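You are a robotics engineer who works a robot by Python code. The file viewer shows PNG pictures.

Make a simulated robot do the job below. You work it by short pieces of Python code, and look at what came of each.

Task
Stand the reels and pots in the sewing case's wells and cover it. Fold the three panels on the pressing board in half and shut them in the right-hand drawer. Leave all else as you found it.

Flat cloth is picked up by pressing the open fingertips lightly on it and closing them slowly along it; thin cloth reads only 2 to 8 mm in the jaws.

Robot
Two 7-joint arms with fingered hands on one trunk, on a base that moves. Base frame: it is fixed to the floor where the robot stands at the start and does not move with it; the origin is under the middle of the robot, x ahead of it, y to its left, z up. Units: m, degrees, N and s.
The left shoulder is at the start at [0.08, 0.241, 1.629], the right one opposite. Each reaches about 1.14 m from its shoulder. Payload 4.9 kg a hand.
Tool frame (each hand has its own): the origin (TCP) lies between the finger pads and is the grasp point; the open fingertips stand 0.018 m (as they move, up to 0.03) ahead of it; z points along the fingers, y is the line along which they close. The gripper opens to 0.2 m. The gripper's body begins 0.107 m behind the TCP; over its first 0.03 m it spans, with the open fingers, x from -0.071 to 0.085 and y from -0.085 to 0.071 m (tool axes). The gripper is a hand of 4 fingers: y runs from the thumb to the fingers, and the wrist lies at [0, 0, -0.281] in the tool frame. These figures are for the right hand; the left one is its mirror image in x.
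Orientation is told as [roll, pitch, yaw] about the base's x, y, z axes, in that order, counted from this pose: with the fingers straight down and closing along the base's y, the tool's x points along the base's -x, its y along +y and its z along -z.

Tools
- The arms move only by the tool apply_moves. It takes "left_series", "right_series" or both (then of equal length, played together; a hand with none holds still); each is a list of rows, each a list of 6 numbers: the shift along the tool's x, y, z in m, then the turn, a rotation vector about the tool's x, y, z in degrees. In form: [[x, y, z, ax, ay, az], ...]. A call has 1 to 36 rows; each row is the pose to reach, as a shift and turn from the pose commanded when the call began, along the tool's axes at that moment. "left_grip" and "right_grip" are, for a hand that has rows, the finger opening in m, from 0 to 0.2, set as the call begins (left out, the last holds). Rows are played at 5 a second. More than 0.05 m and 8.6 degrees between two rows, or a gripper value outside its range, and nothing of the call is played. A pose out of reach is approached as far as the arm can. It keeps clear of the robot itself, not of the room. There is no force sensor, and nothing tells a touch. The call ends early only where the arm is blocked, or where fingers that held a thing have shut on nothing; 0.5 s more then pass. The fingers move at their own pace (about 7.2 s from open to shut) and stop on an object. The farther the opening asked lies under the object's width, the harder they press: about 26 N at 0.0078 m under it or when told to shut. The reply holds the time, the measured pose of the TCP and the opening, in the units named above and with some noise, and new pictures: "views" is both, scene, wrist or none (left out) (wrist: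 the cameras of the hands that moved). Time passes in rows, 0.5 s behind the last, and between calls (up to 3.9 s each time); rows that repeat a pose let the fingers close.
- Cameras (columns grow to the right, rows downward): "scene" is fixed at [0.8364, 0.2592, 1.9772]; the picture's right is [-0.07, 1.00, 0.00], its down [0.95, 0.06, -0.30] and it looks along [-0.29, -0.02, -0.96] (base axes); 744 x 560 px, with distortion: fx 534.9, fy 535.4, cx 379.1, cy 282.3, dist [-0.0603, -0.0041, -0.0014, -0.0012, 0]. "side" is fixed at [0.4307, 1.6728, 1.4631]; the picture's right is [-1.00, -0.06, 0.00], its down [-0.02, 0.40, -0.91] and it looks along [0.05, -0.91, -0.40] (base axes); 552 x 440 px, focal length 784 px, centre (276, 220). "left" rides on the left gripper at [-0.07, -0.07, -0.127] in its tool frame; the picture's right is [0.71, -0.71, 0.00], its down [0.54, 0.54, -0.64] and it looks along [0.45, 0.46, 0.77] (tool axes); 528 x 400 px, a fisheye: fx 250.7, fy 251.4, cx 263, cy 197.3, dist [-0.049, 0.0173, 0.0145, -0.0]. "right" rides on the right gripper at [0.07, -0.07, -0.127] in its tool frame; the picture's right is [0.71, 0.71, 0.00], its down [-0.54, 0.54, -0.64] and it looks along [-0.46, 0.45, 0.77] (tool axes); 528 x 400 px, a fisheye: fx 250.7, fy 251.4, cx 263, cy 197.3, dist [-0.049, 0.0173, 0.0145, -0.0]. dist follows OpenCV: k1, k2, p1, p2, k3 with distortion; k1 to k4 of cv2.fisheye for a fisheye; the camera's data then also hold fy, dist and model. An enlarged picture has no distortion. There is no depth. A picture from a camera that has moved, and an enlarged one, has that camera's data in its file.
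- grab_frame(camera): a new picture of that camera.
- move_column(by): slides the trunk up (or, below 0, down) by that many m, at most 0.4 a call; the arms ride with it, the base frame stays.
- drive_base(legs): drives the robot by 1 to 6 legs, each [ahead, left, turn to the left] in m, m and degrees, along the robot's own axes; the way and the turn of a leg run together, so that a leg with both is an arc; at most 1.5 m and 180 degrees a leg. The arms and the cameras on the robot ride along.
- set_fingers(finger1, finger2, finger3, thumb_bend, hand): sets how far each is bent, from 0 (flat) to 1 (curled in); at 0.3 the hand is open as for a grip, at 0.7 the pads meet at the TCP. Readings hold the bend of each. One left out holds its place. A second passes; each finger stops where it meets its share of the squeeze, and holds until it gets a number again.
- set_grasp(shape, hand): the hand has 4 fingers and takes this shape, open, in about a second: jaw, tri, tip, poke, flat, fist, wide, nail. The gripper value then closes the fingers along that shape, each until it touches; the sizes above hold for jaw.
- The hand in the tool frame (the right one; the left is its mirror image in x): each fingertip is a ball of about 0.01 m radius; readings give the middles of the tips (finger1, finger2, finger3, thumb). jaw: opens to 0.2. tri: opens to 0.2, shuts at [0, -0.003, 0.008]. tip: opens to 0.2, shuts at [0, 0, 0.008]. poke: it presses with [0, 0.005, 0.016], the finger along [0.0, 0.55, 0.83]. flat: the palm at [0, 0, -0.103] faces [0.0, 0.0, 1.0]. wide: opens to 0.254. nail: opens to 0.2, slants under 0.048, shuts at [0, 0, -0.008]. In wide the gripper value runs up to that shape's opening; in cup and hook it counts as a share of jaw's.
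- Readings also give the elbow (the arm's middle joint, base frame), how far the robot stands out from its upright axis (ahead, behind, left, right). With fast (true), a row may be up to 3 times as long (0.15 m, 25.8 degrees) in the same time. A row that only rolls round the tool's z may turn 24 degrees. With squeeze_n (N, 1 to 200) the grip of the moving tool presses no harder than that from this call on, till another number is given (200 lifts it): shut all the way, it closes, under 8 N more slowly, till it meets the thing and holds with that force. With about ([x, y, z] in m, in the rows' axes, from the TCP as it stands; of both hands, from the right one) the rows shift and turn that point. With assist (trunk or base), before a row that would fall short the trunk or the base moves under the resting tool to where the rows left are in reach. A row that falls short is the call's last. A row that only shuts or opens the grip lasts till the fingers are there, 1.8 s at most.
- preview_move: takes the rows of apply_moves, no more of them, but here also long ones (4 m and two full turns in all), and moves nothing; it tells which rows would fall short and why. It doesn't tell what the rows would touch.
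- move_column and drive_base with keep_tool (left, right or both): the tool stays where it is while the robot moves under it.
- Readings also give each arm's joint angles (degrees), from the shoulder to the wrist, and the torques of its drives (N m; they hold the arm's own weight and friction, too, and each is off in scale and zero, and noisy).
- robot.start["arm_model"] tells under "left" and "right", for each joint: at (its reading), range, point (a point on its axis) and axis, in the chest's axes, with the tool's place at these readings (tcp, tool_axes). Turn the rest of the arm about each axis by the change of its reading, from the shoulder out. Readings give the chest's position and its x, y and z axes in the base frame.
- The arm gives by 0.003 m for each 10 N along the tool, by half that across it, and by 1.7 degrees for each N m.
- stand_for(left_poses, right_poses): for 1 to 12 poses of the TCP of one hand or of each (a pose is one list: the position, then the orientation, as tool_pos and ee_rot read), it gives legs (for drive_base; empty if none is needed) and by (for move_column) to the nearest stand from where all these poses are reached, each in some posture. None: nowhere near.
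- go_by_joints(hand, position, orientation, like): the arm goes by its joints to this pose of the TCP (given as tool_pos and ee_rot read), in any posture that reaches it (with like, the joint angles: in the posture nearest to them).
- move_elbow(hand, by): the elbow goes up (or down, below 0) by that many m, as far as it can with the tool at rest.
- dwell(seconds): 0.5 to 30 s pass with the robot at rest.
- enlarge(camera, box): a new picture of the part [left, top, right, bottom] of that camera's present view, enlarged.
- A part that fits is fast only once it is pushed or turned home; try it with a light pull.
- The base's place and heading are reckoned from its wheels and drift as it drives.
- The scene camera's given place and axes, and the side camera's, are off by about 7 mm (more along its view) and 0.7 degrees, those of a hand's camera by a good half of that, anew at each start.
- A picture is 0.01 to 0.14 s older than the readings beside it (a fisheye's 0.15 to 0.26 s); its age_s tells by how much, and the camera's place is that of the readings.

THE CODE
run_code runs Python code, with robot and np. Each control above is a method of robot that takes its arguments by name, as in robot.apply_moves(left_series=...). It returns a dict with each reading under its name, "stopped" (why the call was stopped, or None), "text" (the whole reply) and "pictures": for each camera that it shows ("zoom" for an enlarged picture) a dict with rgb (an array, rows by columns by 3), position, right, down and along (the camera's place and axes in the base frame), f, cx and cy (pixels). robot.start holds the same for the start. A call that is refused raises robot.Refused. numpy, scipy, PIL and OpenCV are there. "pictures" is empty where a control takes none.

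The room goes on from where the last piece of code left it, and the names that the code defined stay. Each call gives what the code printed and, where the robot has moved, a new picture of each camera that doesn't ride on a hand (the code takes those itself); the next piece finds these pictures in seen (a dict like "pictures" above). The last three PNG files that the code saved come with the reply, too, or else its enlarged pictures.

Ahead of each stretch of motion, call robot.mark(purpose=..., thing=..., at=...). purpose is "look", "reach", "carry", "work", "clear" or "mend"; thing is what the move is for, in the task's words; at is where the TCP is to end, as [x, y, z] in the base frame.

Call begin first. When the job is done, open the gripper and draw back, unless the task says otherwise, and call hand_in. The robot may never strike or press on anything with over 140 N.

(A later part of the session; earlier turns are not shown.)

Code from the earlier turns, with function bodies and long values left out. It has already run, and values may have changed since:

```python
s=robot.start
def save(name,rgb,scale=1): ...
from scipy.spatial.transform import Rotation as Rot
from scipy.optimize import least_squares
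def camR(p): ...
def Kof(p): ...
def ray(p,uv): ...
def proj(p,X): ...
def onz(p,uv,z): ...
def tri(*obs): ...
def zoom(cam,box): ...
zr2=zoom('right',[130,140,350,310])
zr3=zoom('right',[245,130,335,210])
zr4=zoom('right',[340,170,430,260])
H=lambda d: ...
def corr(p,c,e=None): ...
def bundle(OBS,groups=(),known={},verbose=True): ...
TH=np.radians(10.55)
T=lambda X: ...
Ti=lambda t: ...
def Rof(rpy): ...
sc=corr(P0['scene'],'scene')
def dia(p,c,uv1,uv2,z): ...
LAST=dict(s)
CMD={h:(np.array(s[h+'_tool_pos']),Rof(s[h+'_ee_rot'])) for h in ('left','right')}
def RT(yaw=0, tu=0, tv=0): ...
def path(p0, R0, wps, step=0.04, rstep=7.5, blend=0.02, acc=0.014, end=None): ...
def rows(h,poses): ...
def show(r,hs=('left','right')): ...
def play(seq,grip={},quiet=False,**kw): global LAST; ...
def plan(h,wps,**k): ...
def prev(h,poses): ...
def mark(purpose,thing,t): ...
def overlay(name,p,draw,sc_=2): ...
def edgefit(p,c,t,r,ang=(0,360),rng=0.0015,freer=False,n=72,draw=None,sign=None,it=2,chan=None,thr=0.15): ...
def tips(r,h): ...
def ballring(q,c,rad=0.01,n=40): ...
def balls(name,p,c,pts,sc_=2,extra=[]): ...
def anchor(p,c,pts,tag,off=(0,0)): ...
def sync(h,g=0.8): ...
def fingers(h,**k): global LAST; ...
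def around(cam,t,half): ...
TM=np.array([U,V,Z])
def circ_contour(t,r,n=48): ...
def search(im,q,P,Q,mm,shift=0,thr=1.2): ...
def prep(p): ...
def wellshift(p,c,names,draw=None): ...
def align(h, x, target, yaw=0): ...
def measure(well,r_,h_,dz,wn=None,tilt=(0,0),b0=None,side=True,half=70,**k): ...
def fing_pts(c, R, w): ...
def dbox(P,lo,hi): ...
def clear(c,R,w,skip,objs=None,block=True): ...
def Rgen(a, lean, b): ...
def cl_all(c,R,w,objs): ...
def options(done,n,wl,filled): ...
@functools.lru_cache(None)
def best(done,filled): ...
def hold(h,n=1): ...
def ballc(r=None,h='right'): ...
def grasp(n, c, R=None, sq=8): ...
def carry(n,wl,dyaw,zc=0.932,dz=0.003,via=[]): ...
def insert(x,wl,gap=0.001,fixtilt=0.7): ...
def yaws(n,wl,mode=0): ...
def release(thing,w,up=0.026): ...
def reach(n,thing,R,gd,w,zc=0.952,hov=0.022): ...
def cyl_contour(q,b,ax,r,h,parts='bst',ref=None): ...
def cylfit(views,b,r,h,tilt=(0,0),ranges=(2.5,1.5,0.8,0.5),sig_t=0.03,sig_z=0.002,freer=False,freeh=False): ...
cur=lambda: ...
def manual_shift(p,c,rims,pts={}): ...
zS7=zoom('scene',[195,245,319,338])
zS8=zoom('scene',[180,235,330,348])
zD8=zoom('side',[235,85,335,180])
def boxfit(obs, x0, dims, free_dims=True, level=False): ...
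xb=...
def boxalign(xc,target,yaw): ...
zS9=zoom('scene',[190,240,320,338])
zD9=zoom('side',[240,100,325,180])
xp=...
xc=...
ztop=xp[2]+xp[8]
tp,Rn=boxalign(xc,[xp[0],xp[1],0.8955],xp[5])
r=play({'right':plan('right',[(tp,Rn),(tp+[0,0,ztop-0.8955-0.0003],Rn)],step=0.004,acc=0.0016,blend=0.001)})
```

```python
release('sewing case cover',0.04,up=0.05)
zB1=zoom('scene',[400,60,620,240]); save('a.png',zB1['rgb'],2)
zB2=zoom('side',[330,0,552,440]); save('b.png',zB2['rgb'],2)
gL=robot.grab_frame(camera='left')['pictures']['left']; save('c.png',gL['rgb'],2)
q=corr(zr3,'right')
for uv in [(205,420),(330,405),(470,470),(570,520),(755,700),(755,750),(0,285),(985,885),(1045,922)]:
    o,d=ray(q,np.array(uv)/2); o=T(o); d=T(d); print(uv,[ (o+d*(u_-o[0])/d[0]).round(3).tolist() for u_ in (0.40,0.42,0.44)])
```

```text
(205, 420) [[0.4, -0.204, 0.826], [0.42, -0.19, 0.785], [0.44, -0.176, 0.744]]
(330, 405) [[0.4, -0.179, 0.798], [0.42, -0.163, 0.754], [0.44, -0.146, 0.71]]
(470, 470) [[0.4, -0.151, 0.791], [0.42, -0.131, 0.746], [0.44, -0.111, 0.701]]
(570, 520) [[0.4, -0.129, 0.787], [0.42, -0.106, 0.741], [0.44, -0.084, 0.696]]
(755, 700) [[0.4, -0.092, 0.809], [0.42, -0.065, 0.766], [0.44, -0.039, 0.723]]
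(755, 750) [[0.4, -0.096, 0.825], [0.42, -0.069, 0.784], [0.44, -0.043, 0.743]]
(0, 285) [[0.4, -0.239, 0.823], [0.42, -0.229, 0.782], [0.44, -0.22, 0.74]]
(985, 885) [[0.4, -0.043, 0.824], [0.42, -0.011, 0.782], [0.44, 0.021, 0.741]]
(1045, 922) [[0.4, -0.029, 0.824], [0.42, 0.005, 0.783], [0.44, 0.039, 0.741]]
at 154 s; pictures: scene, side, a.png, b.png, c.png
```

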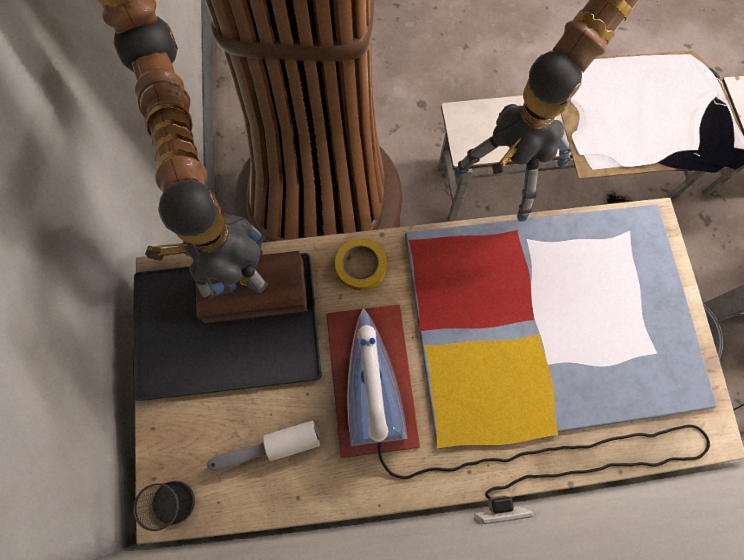

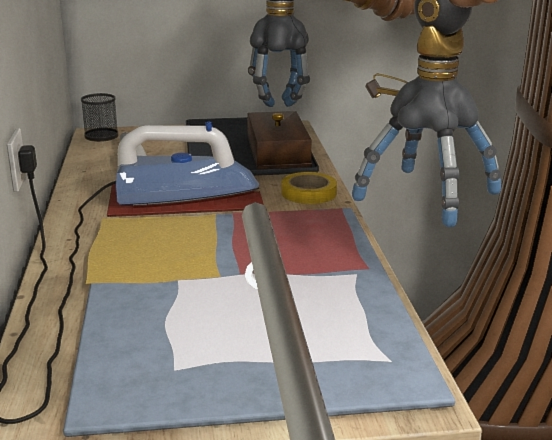

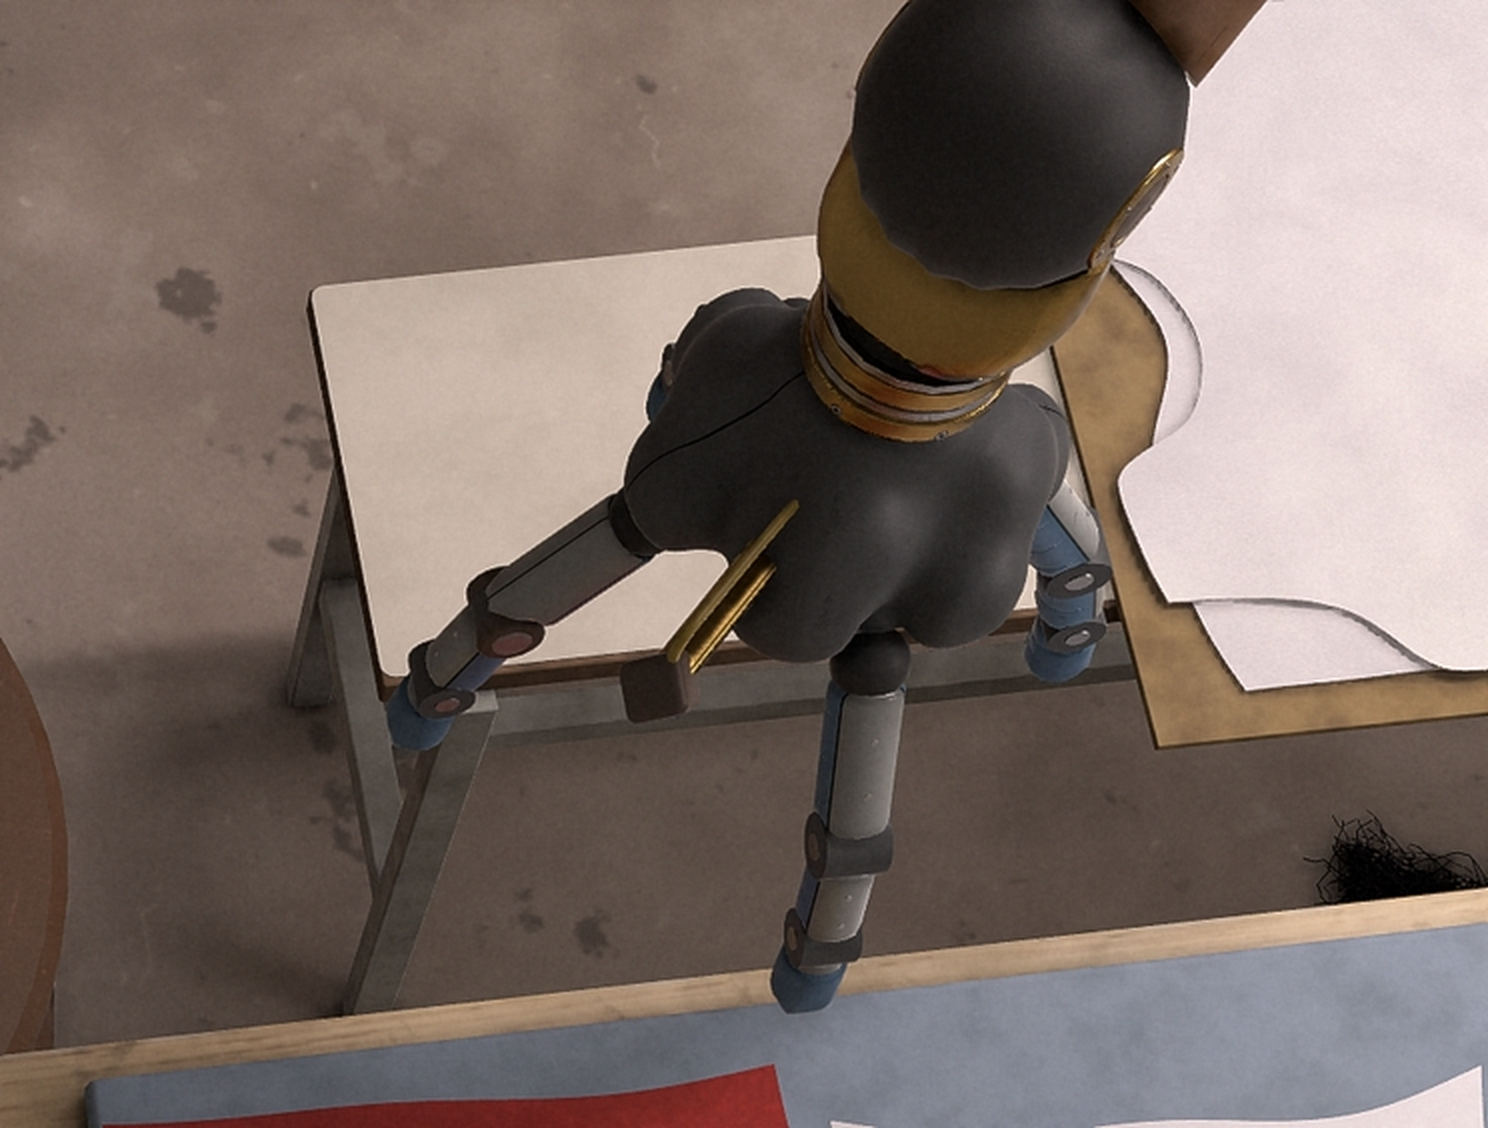

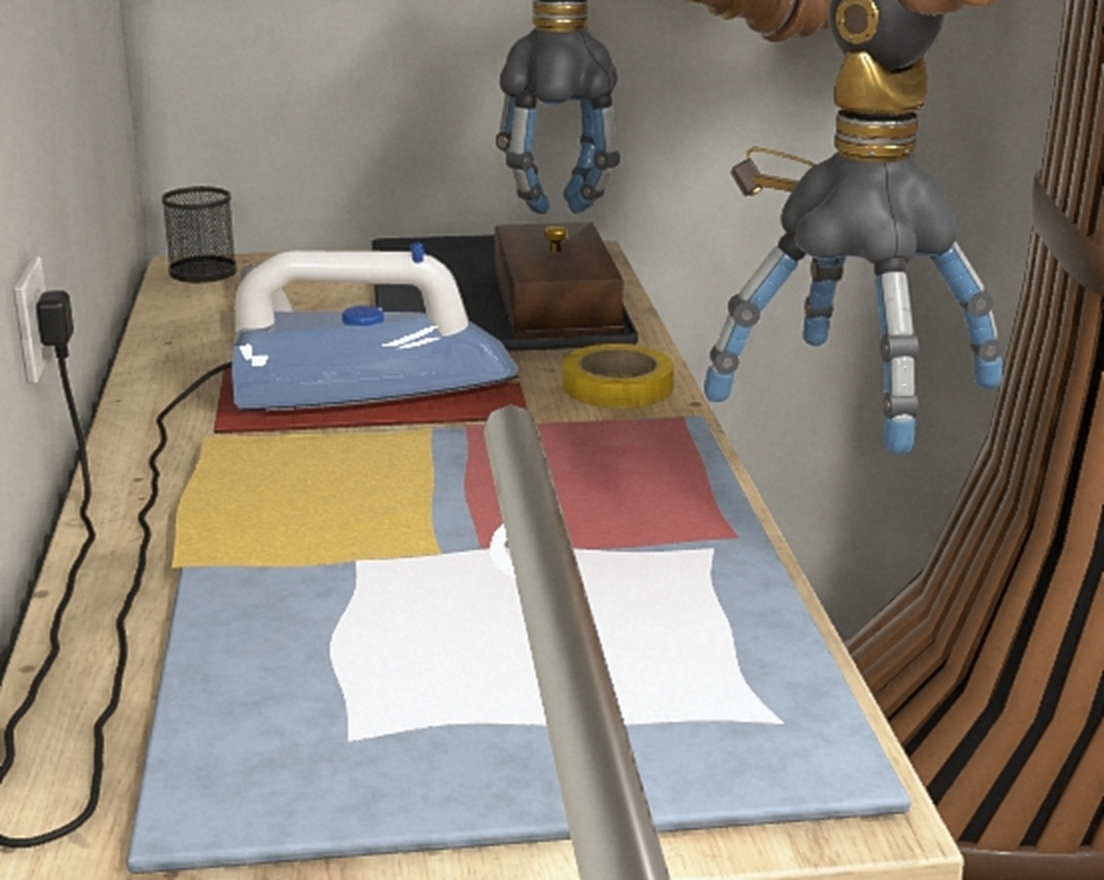

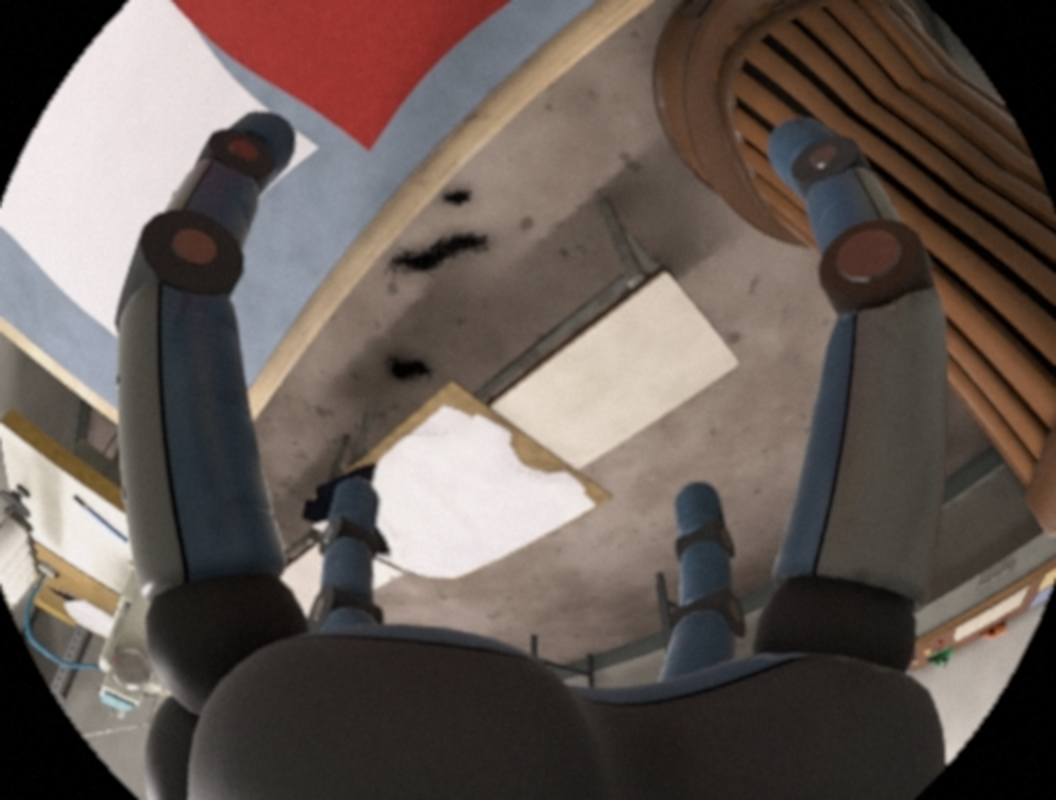

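```python
def onu(p,c,uv,us):
    o,d=ray(corr(p,c),uv); o=T(o); d=T(d); return [(o+d*(u_-o[0])/d[0]).round(3).tolist() for u_ in us]
for uv in [(312,612),(400,610),(565,720),(0,415),(550,750)]: print('zr4',uv,onu(zr4,'right',np.array(uv)/2,(0.40,0.42,0.44)))
for uv in [(222,48),(260,70),(180,20)]: print('zr2',uv,onu(zr2,'right',uv,(0.40,0.42,0.44)))
print('bench',T(tri((corr(zB1,'scene'),(312/2,288/2)),(corr(gL,'left'),(738/2,363/2)))[0]),T(tri((corr(zB1,'scene'),(385/2,680/2)),(corr(gL,'left'),(666/2,270/2)))[0]),T(tri((corr(zB1,'scene'),(1157/2,747/2)),(corr(gL,'left'),(451/2,382/2)))[0]))
print('legs',[T(onz(corr(zB1,'scene'),np.array(uv)/2,0)) for uv in [(290,705),(340,1012)]])
for uv in [(1075,10),(1033,185),(1020,300),(995,430),(965,500),(930,570),(850,640)]:
    o,d=ray(corr(zB2,'side'),np.array(uv)/2); k=-(o[:2]@d[:2])/(d[:2]@d[:2]); P=o+k*d; print('body r,z',round(np.hypot(*P[:2]),3),round(P[2],3))
print('iron',T(tri((sc,(728/2,617/2)),(corr(zB2,'side'),(517/2,368/2)))[0]),T(tri((sc,(743/2,682/2)),(corr(zB2,'side'),(418/2,246/2)))[0]),[T(onz(sc,np.array(uv)/2,0.87)) for uv in [(812,878),(838,895),(800,611)]])
zq=zoom('left',[290,0,470,120]); save('a.png',zq['rgb'],2)
save('b.png',zr2['rgb'],2)
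```

```text
zr4 (312, 612) [[0.4, 0.093, 0.826], [0.42, 0.141, 0.785], [0.44, 0.189, 0.744]]
zr4 (400, 610) [[0.4, 0.146, 0.797], [0.42, 0.2, 0.753], [0.44, 0.254, 0.709]]
zr4 (565, 720) [[0.4, 0.216, 0.802], [0.42, 0.278, 0.758], [0.44, 0.341, 0.714]]
zr4 (0, 415) [[0.4, -0.017, 0.823], [0.42, 0.019, 0.781], [0.44, 0.055, 0.74]]
zr4 (550, 750) [[0.4, 0.193, 0.823], [0.42, 0.253, 0.782], [0.44, 0.313, 0.74]]
zr2 (222, 48) [[0.4, -0.3, 0.825], [0.42, -0.297, 0.784], [0.44, -0.294, 0.743]]
zr2 (260, 70) [[0.4, -0.267, 0.824], [0.42, -0.261, 0.782], [0.44, -0.254, 0.741]]
zr2 (180, 20) [[0.4, -0.334, 0.822], [0.42, -0.335, 0.78], [0.44, -0.336, 0.739]]
bench [-0.1997  0.4518  0.4537] [0.0391 0.4517 0.4486] [0.134  0.8373 0.4684]
legs [array([-0.1897,  0.4853,  0.    ]), array([0.0378, 0.4833, 0.    ])]
body r,z 0.0 1.207
body r,z 0.018 1.023
body r,z 0.016 0.894
body r,z 0.024 0.736
body r,z 0.048 0.643
body r,z 0.078 0.545
body r,z 0.165 0.438
iron [0.5841 0.1095 0.8845] [0.6797 0.1153 1.0157] [array([0.8573, 0.1618, 0.87  ]), array([0.8769, 0.1852, 0.87  ]), array([0.5823, 0.1868, 0.87  ])]
at 154 s; pictures: a.png, b.png
```

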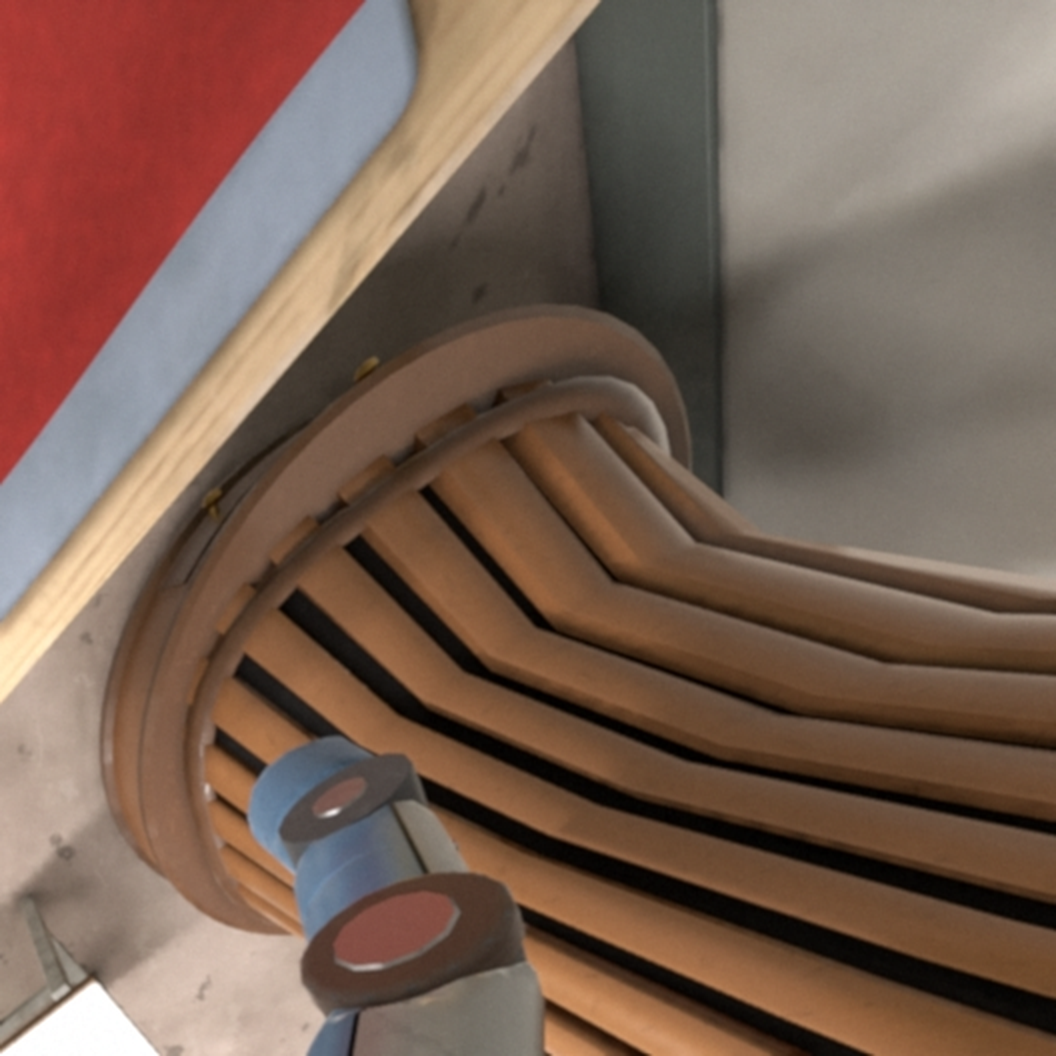

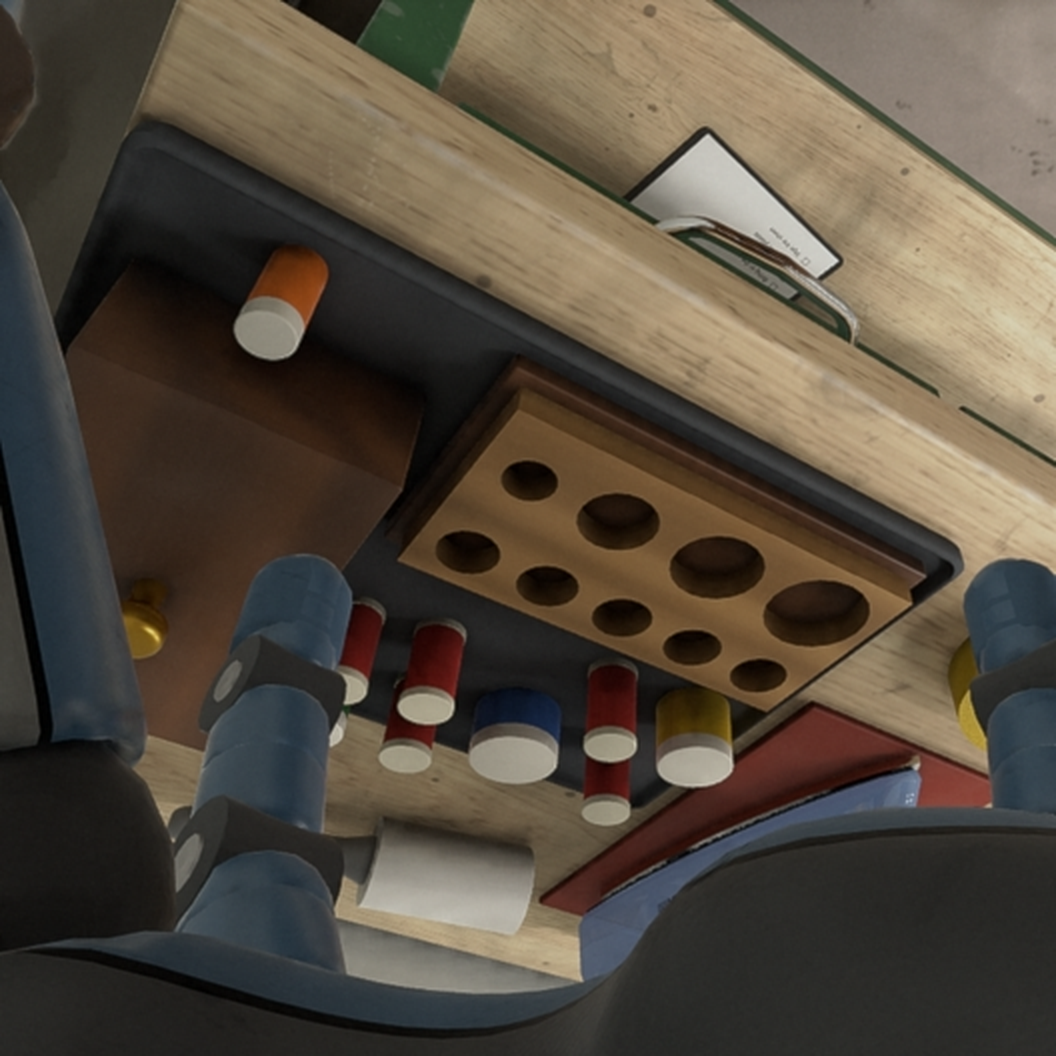

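```python
AM=s['arm_model']
def fk(h,qd,chest,Rc):
    m=AM[h]; R=np.eye(3); t=np.zeros(3); pts=[]
    for i in range(7):
        p=np.array(m['point'][i]); pts.append(R@p+t)
        Ri=Rot.from_rotvec(np.array(m['axis'][i])*np.radians(qd[i]-m['at'][i])).as_matrix()
        t=t+R@(p-Ri@p); R=R@Ri
    tcp=R@np.array(m['tcp'])+t; Rt=R@np.array(m['tool_axes']).T
    return chest+Rc@tcp,Rc@Rt,[chest+Rc@p for p in pts]
def chest_of(r): return np.array(r['chest position']),np.array(r['chest axes']).T
for h in ('left','right'):
    p,R,pts=fk(h,LAST[h+'_joint angles'],*chest_of(LAST)); print(p,LAST[h+'_tool_pos'],pts[3],LAST[h+'_elbow'])
def stand(u,v,hd,z): return Ti(np.array([u+0.004,v,z])),Rot.from_rotvec([0,0,TH+np.radians(hd)]).as_matrix()
def ik(h,t,R,ch,q0,w=0.0005):
    lo,hi=np.array(AM[h]['range']).T
    def f(q):
        p,Rt,pts=fk(h,q,*ch); return np.concatenate([(p-Ti(np.array(t)))*10,Rot.from_matrix(Rt@R.T).as_rotvec()*2,w*np.radians(q-q0)*[1,1,3,1,1,1,.2]])
    so=least_squares(f,np.clip(q0,lo+1,hi-1),bounds=(lo,hi)); p,Rt,pts=fk(h,so.x,*ch)
    return so.x.round(0),round(np.linalg.norm(so.fun[:6]),3),T(pts[3]).round(2)
qL=np.array([0,10,0,90,0,-95,-45.]); qR=np.array([0,10,0,90,0,-95,-45.])
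for name,st,L,Rr in [('red',(-0.03,0.13,0),(0.54,0.47,0.889),(0.54,0.225,0.889)),('white',(-0.03,0.13,15),(0.61,0.72,0.889),(0.61,0.49,0.889)),('yellow',(-0.03,0.13,5),(0.78,0.47,0.889),(0.78,0.225,0.889)),('drawer',(-0.03,0.13,-20),(0.25,-0.02,0.84),(0.25,-0.24,0.84))]:
    ch=stand(*st,1.42); print(name,ik('left',L,RT(-135),ch,qL),ik('right',Rr,RT(-45),ch,qR))
ch=stand(-0.03,0.13,0,1.42)
for u_ in (0.41,0.28,0.14): print(ik('right',(u_,-0.13,0.785),RT(45,tv=-90),ch,np.array([0,-30,0,70,0,50,-135.])))
```

```text
[0.2576 0.5053 1.0015] [0.2605, 0.5054, 1.0004] [0.0011 0.6803 1.5571] [0.001, 0.677, 1.558]
[ 0.5275 -0.0254  1.001 ] [0.5301, -0.0246, 1.0] [ 0.1597 -0.2098  1.1888] [0.16, -0.212, 1.188]
red (array([ -47.,   27.,   75.,  110.,  -29., -115.,  -84.]), np.float64(0.0), array([0.23, 0.24, 1.03])) (array([  -8.,   25.,  -35.,   94.,   16., -115.,    3.]), np.float64(0.0), array([ 0.27, -0.06,  1.03]))
white (array([  13.,   37.,    1.,   70.,   -0., -107.,  -74.]), np.float64(0.0), array([0.25, 0.52, 1.09])) (array([ -33.,   45.,   -2.,   55.,    1., -100.,    5.]), np.float64(0.0), array([0.34, 0.18, 1.14]))
yellow (array([   2.,   45.,    0.,   56.,   -0., -101.,  -52.]), np.float64(0.0), array([0.37, 0.42, 1.13])) (array([-20.,  49.,  -1.,  47.,   1., -97., -20.]), np.float64(0.0), array([0.4 , 0.05, 1.16]))
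drawer (array([  15.,  -15.,  -56.,  124.,  -14., -115.,    9.]), np.float64(0.0), array([0.03, 0.3 , 0.98])) (array([  35.,  -18.,  -27.,  131.,   -9., -115.,  -79.]), np.float64(0.0), array([-0.08, -0.03,  0.98]))
(array([  -0.,  -38.,    2.,   95.,   -3.,   33., -131.]), np.float64(0.0), array([-0.19, -0.11,  1.04]))
(array([  -1.,  -50.,    2.,   96.,    0.,   44., -133.]), np.float64(0.0), array([-0.27, -0.12,  1.1 ]))
(array([  -2.,  -60.,    1.,   91.,    2.,   59., -135.]), np.float64(0.0), array([-0.32, -0.13,  1.16]))
at 154 s; pictures: none, as the robot has not moved
```

```python
def base(r=None):
    x_,y_,h_=(r or LAST)['robot x, y, heading']; t=T(np.array([x_,y_,0])); return np.array([t[0],t[1],h_-np.degrees(TH)])
def resync():
    for h in ('left','right'): CMD[h]=(np.array(LAST[h+'_tool_pos']),Rof(LAST[h+'_ee_rot']))
def drive(u,v,hd,**k):
    global LAST
    b=base(); dh=hd-b[2]; a=np.radians(b[2]+dh/2); d=np.array([u-b[0],v-b[1]])
    leg=[float(d@[np.cos(a),np.sin(a)]),float(d@[-np.sin(a),np.cos(a)]),float(dh)]
    LAST=robot.drive_base(legs=[leg],**k); print('leg',np.round(leg,3),'base',base(),LAST['stopped'],LAST['chest position'])
    resync(); show(LAST); return LAST
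print(base())
mark('reach','right-hand drawer',(0.41,-0.13,0.785))
r=drive(-0.08,0.10,0,keep_tool='both'); print(r['text'][-600:])
```

```text
[ -0.0009   0.0034 -10.75  ]
leg [-0.088  0.089 10.75 ] base [-0.0796  0.0946  0.05  ] None [-0.0902, 0.0838, 1.6286]
t 157.4 stopped None
  left T [0.3507 0.4477 0.9999] err mm [0. 0. 0.] deg [0. 0. 0.] grip 0.1999 elbowT [0.124 0.74  1.472] q [77.4, 73.0, -131.4, 120.1, 51.6, -66.4, 147.1]
  right T [ 0.5167 -0.1234  1.    ] err mm [0. 0. 0.] deg [0. 0. 0.] grip 0.0393 elbowT [ 0.102 -0.143  1.191] q [-0.7, 7.6, -1.1, 100.8, 1.2, -106.9, -133.2]
right_shape: jaw
right_bend: [0.62, 0.62, 0.62, 0.62]
right_fingertips: [[0.0302, 0.0, 0.0078], [-0.0002, 0.0287, 0.0091], [-0.0291, 0.0002, 0.0077], [-0.0009, -0.0293, 0.008]]
right_joint angles: [-0.7, 7.6, -1.1, 100.8, 1.2, -106.9, -133.2]
right_joint torques: [0.5, 14.3, 0.66, 13.1, 0.07, -0.18, 0.1]
right_elbow: [0.126, -0.122, 1.191]
trunk travel left (down, up): [-0.647, 0.193]
robot x, y, heading: [-0.0956, 0.0784, 10.6]
stands out: [0.66, 0.3, 0.73, 0.35]
chest position: [-0.0902, 0.0838, 1.6286]
chest axes: [[0.9833, 0.1821, -0.0033], [-0.1821, 0.9833, -0.0016], [0.003, 0.0021, 1.0]]
at 157 s; pictures: scene, side
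```

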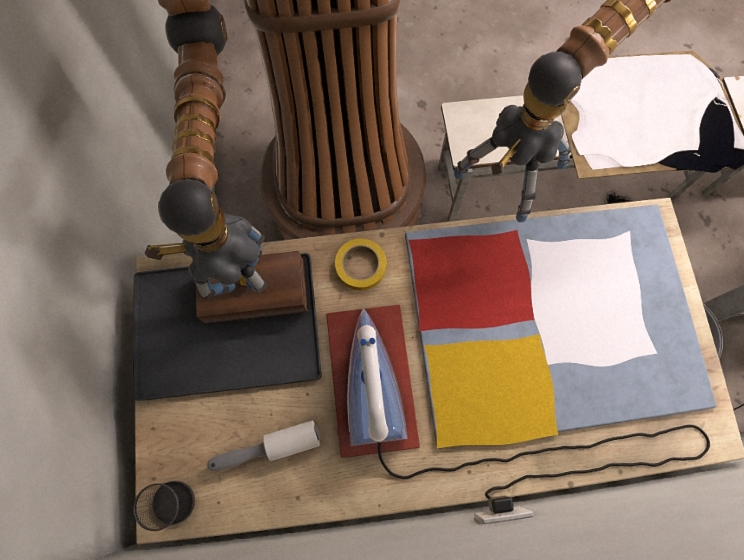

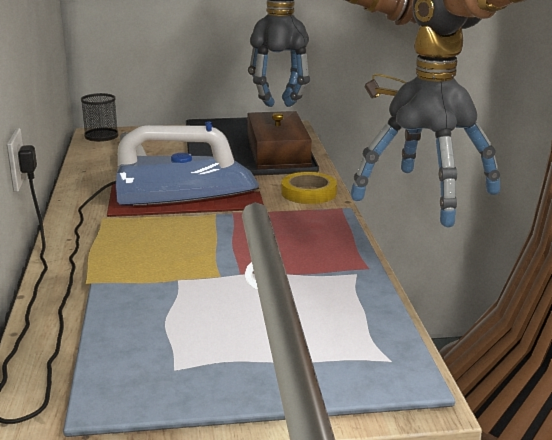

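```python
CMD['left']=(CMD['left'][0],CMD['left'][1]); RH=RT(45,tv=-90)
q=plan('right',[((0.37,-0.13,0.99),RT(45,tv=-35)),((0.31,-0.13,0.875),RH)],step=0.035,acc=0.008,blend=0.06)
print(len(q),prev('right',q)[:300])
r=play({'right':q},{'right':0.04})
LAST=robot.move_column(by=-0.08,keep_tool='left'); resync(); show(LAST); print(LAST['chest position'])
gR=robot.grab_frame(camera='right')['pictures']['right']; save('a.png',gR['rgb'],2)
```

```text
17 every row is in reach
right fingertips at the last pose, as now bent (base frame): [[0.34, -0.09, 0.853], [0.333, -0.049, 0.854], [0.333, -0.049, 0.895], [0.34, -0.09, 0.896]]
t 161.7 stopped None
  right T [ 0.3105 -0.1292  0.8741] err mm [ 0.5  0.8 -0.9] deg [-0.1  0.1 -0.1] grip 0.0393 elbowT [-0.194 -0.119  1.225] q [6.6, -31.2, -2.5, 69.4, -5.6, 51.8, -132.8]
t 163.4 stopped None
  left T [0.3504 0.4476 1.0007] err mm [0. 0. 0.] deg [0. 0. 0.] grip 0.1999 elbowT [0.123 0.756 1.44 ] q [78.4, 79.0, -125.5, 128.2, 58.1, -70.7, 148.5]
  right T [ 0.31   -0.13    0.7946] err mm [0. 0. 0.] deg [0. 0. 0.] grip 0.0393 elbowT [-0.195 -0.122  1.145] q [5.9, -31.3, -2.3, 69.6, -4.8, 51.7, -133.2]
[-0.0933, 0.0831, 1.5483]
at 163 s; pictures: scene, side, a.png
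```

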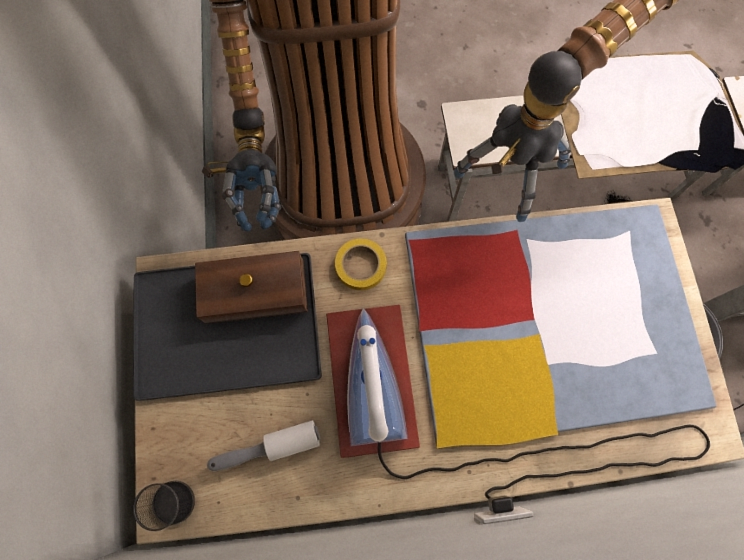

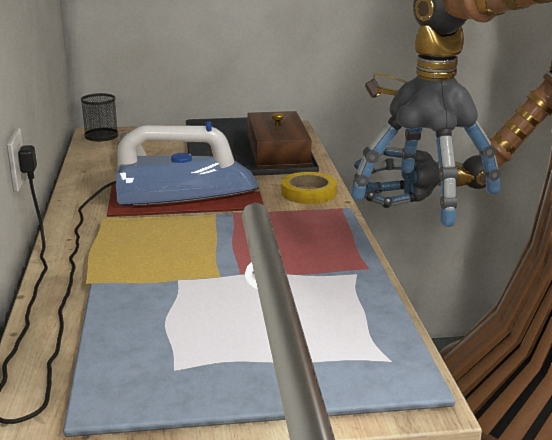

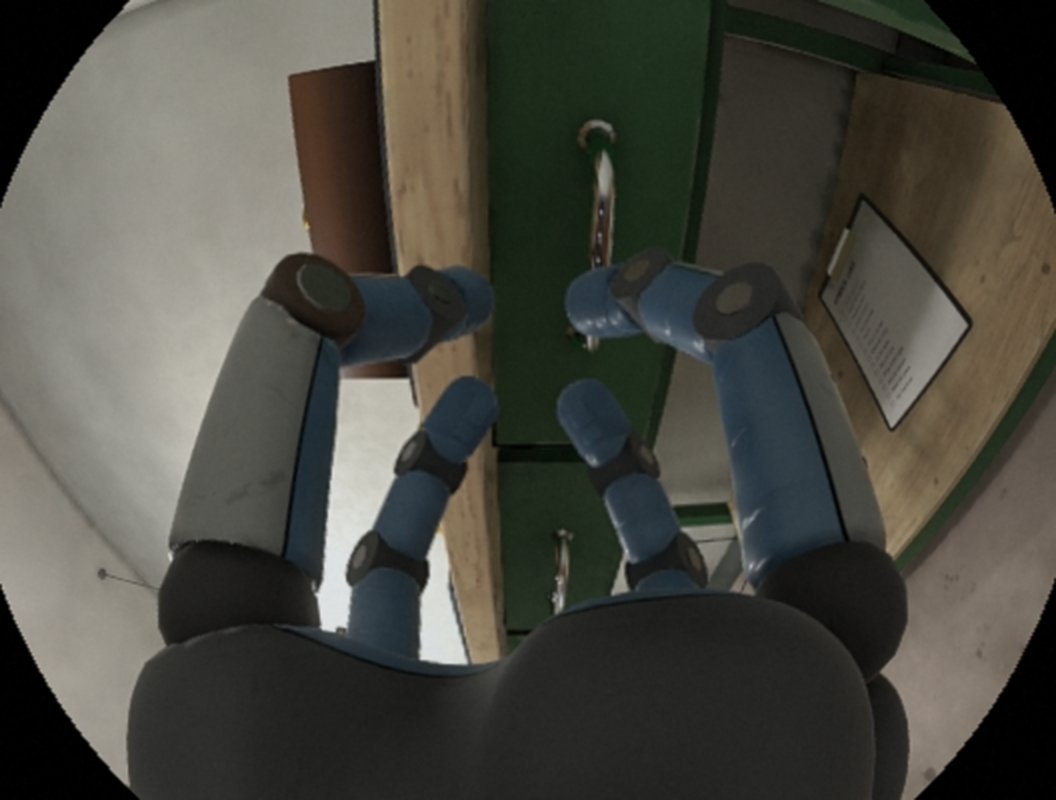

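```python
zH=zoom('right',[210,20,400,240]); save('a.png',zH['rgb'],2)
zH2=zoom('right',[200,200,380,340]); save('b.png',zH2['rgb'],2)
zH3=zoom('right',[180,0,420,100]); save('c.png',zH3['rgb'],2)
```

```text
at 163 s; pictures: a.png, b.png, c.png
```

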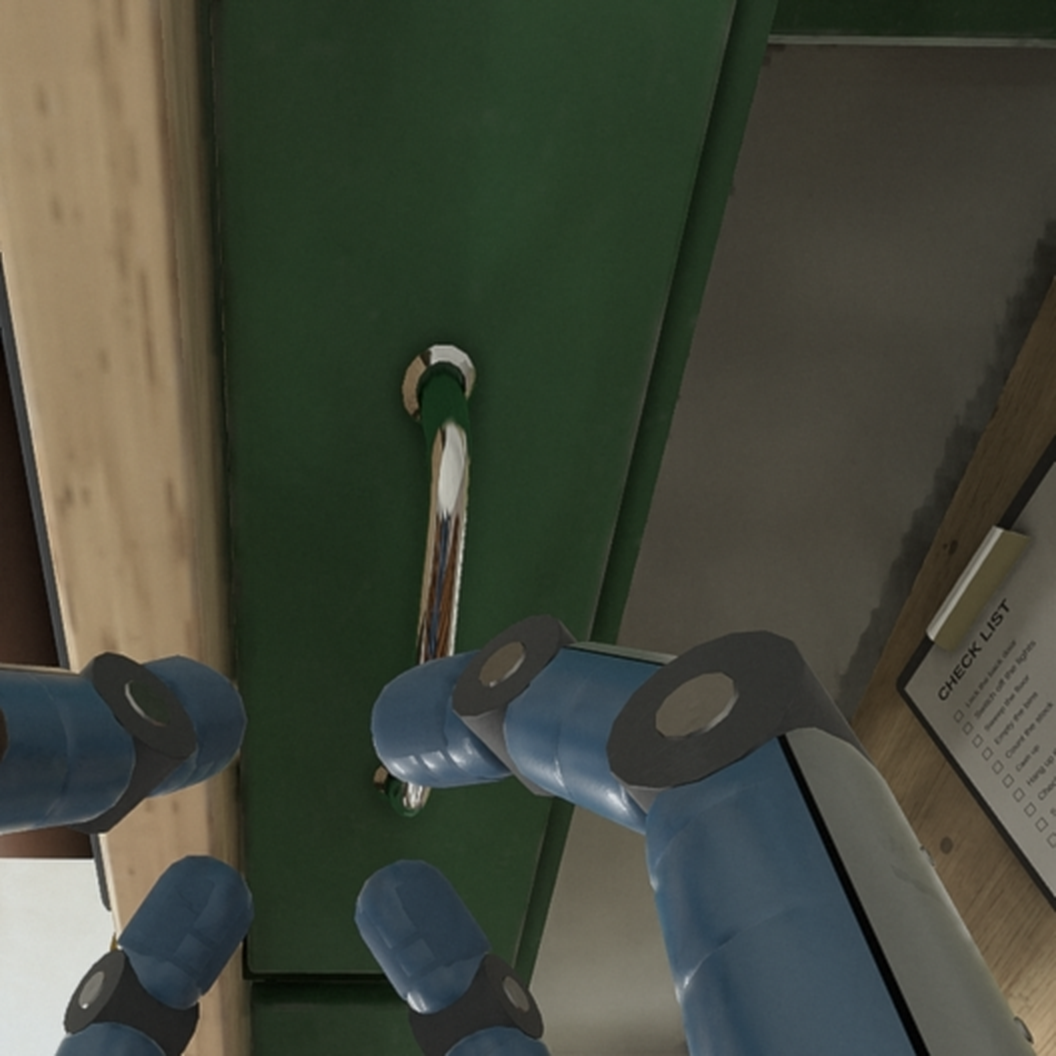

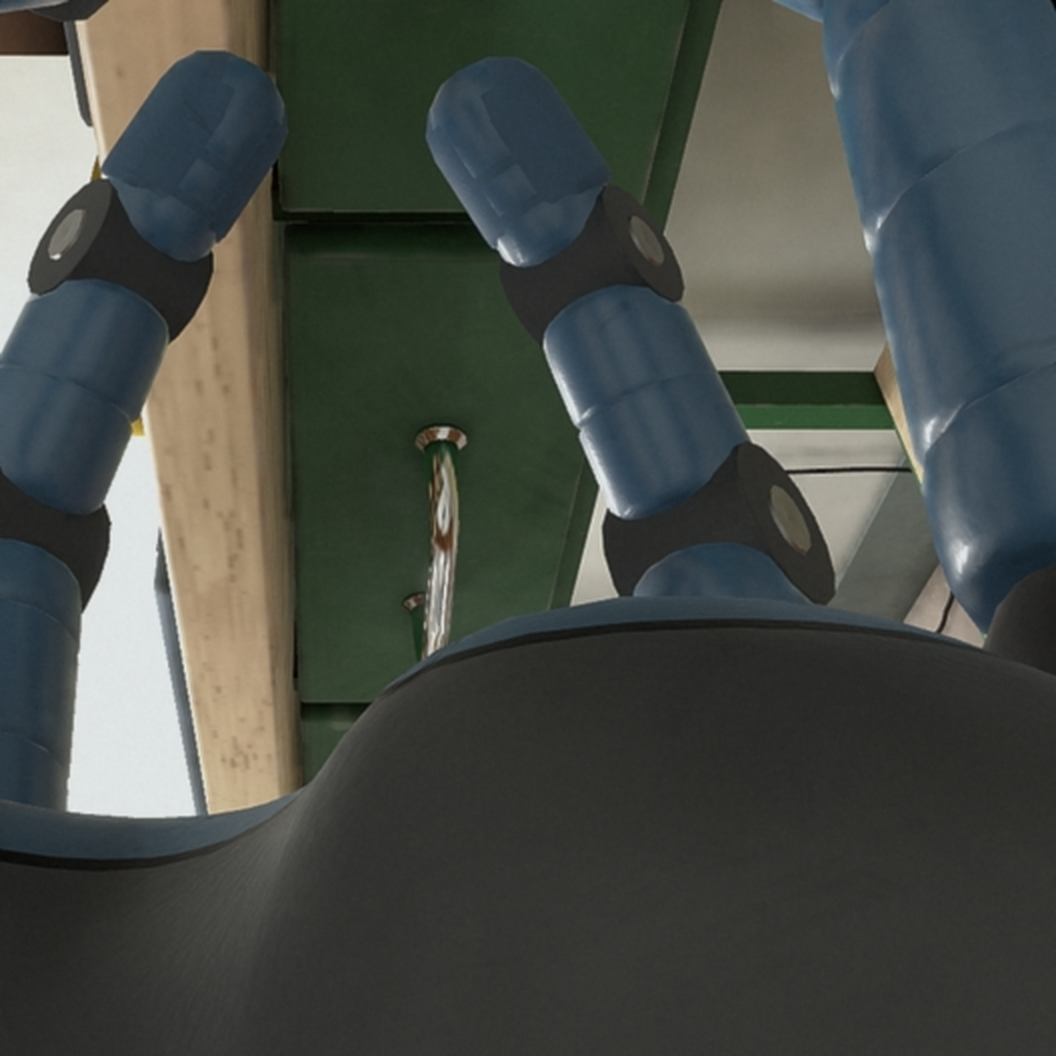

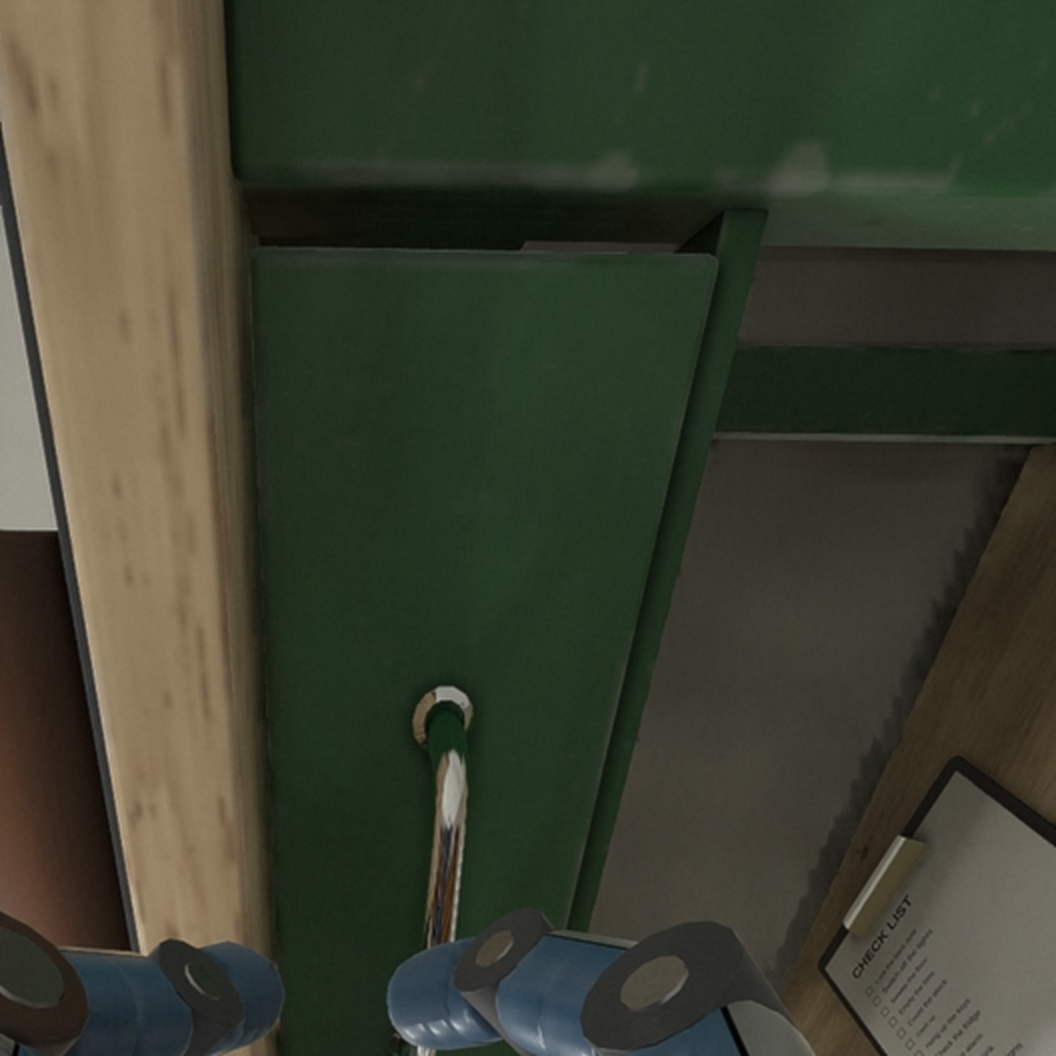

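```python
Pa,e=tri((corr(zH3,'right'),(717/2,256/2)),(corr(zr2,'right'),(461/2,102/2))); print('low right',T(Pa),e)
Pb,e=tri((corr(zH,'right'),(517/2,976/2)),(corr(zr3,'right'),(984/2,884/2))); print('low left',T(Pb),e)
uF=(T(Pa)[0]+T(Pb)[0])/2
for n,p,uv in [('top right',zH3,(256,250)),('top left',zH,(249,973)),('rose r',zH,(439,384)),('rose l',zH,(392,778))]: print(n,onu(p,'right',np.array(uv)/2,[uF]))
for n,uv in [('table under',(165,100)),('table top',(0,255))]: print(n,onu(zH,'right',np.array(uv)/2,[0.40]))
zh=0.775
for zh in (0.772,0.776):
    print(zh,[T(onz(corr(zr3,'right'),np.array(uv)/2,zh)).round(3).tolist() for uv in [(230,425),(310,418),(450,470),(570,530),(720,670),(745,730)]])
for uv in [(451,470),(445,560),(438,640)]: print(onu(zH,'right',np.array(uv)/2,[0.405,0.41]))
```

```text
low right [ 0.4586 -0.2839  0.6993] [0.0016, 0.0016]
low left [0.4632 0.0578 0.6938] [0.0006, 0.0006]
top right [[0.461, -0.286, 0.815]]
top left [[0.461, 0.053, 0.817]]
rose r [[0.461, -0.182, 0.756]]
rose l [[0.461, -0.051, 0.76]]
table under [[0.4, -0.239, 0.822]]
table top [[0.4, -0.215, 0.858]]
0.772 [[0.425, -0.181, 0.772], [0.416, -0.171, 0.772], [0.41, -0.145, 0.772], [0.408, -0.12, 0.772], [0.416, -0.079, 0.772], [0.423, -0.066, 0.772]]
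0.776 [[0.423, -0.182, 0.776], [0.414, -0.172, 0.776], [0.409, -0.147, 0.776], [0.406, -0.122, 0.776], [0.414, -0.081, 0.776], [0.422, -0.068, 0.776]]
[[0.405, -0.173, 0.76], [0.41, -0.172, 0.759]]
[[0.405, -0.152, 0.759], [0.41, -0.15, 0.758]]
[[0.405, -0.13, 0.758], [0.41, -0.128, 0.757]]
at 163 s; pictures: none, as the robot has not moved
```

```python
print(T(onz(corr(zr3,'right'),(570/2,530/2),0.757)),T(onz(corr(zr3,'right'),(450/2,470/2),0.757)))
for name,wps in [('straight',[((0.416,-0.12,0.757),RH),((0.12,-0.12,0.757),RH)]),('pitch',[((0.416,-0.12,0.757),RH),((0.33,-0.12,0.757),RH),((0.12,-0.12,0.757),RT(45,tv=-50))])]:
    q=plan('right',wps,step=0.02); print(name,len(q),prev('right',q)[:500]); 
```

```text
[ 0.4148 -0.1129  0.757 ] [ 0.4172 -0.1384  0.757 ]
straight 22 every row is in reach
right fingertips at the last pose, as now bent (base frame): [[0.152, -0.115, 0.735], [0.144, -0.073, 0.735], [0.144, -0.074, 0.777], [0.152, -0.115, 0.778]]
pitch 22 every row is in reach
right fingertips at the last pose, as now bent (base frame): [[0.137, -0.118, 0.735], [0.129, -0.076, 0.735], [0.155, -0.072, 0.767], [0.163, -0.113, 0.767]]
at 163 s; pictures: scene, side
```

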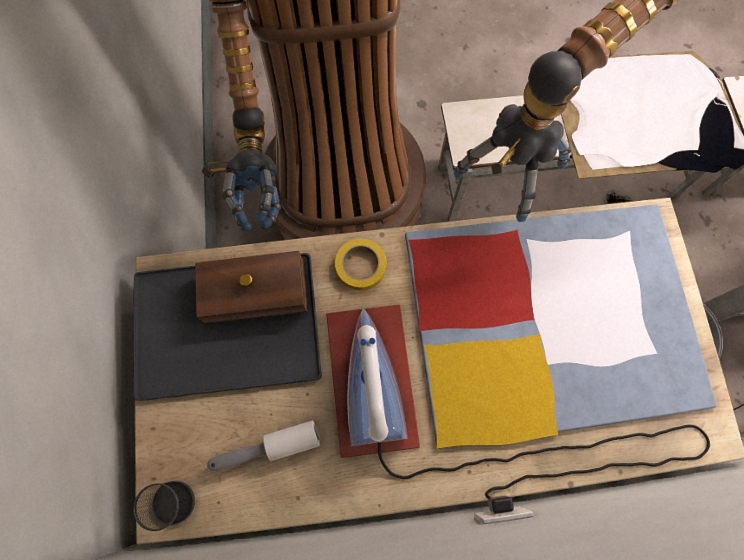

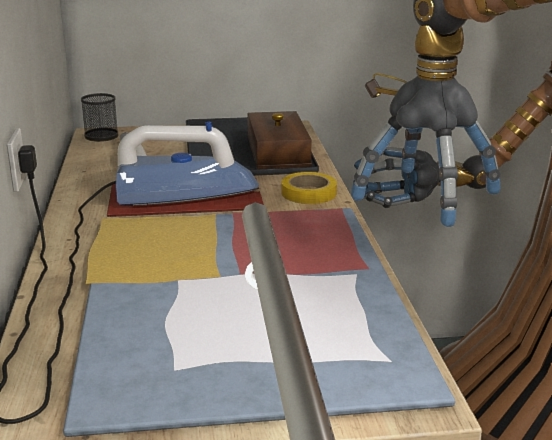

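```python
mark('reach','right-hand drawer',(0.417,-0.117,0.757))
r=play({'right':plan('right',[((0.365,-0.118,0.757),RH),((0.417,-0.117,0.757),RH)],step=0.018,acc=0.006,end=0.003,blend=0.025)},{'right':0.046})
z=zoom('right',[183,90,343,250]); save('a.png',z['rgb'],2); print([T(a) for a in tips(LAST,'right')])
```

```text
t 166.1 stopped None
  right T [ 0.4179 -0.1165  0.7572] err mm [0.9 0.5 0.2] deg [ 0.2 -0.4  0.1] grip 0.0452 elbowT [-0.083 -0.124  1.108] q [9.9, -16.4, -8.1, 53.8, -3.0, 52.9, -135.2]
[array([ 0.4269, -0.1399,  0.7328]), array([ 0.4261, -0.0942,  0.7348]), array([ 0.4259, -0.0932,  0.7816]), array([ 0.4255, -0.1398,  0.7803])]
at 166 s; pictures: scene, side, a.png
```

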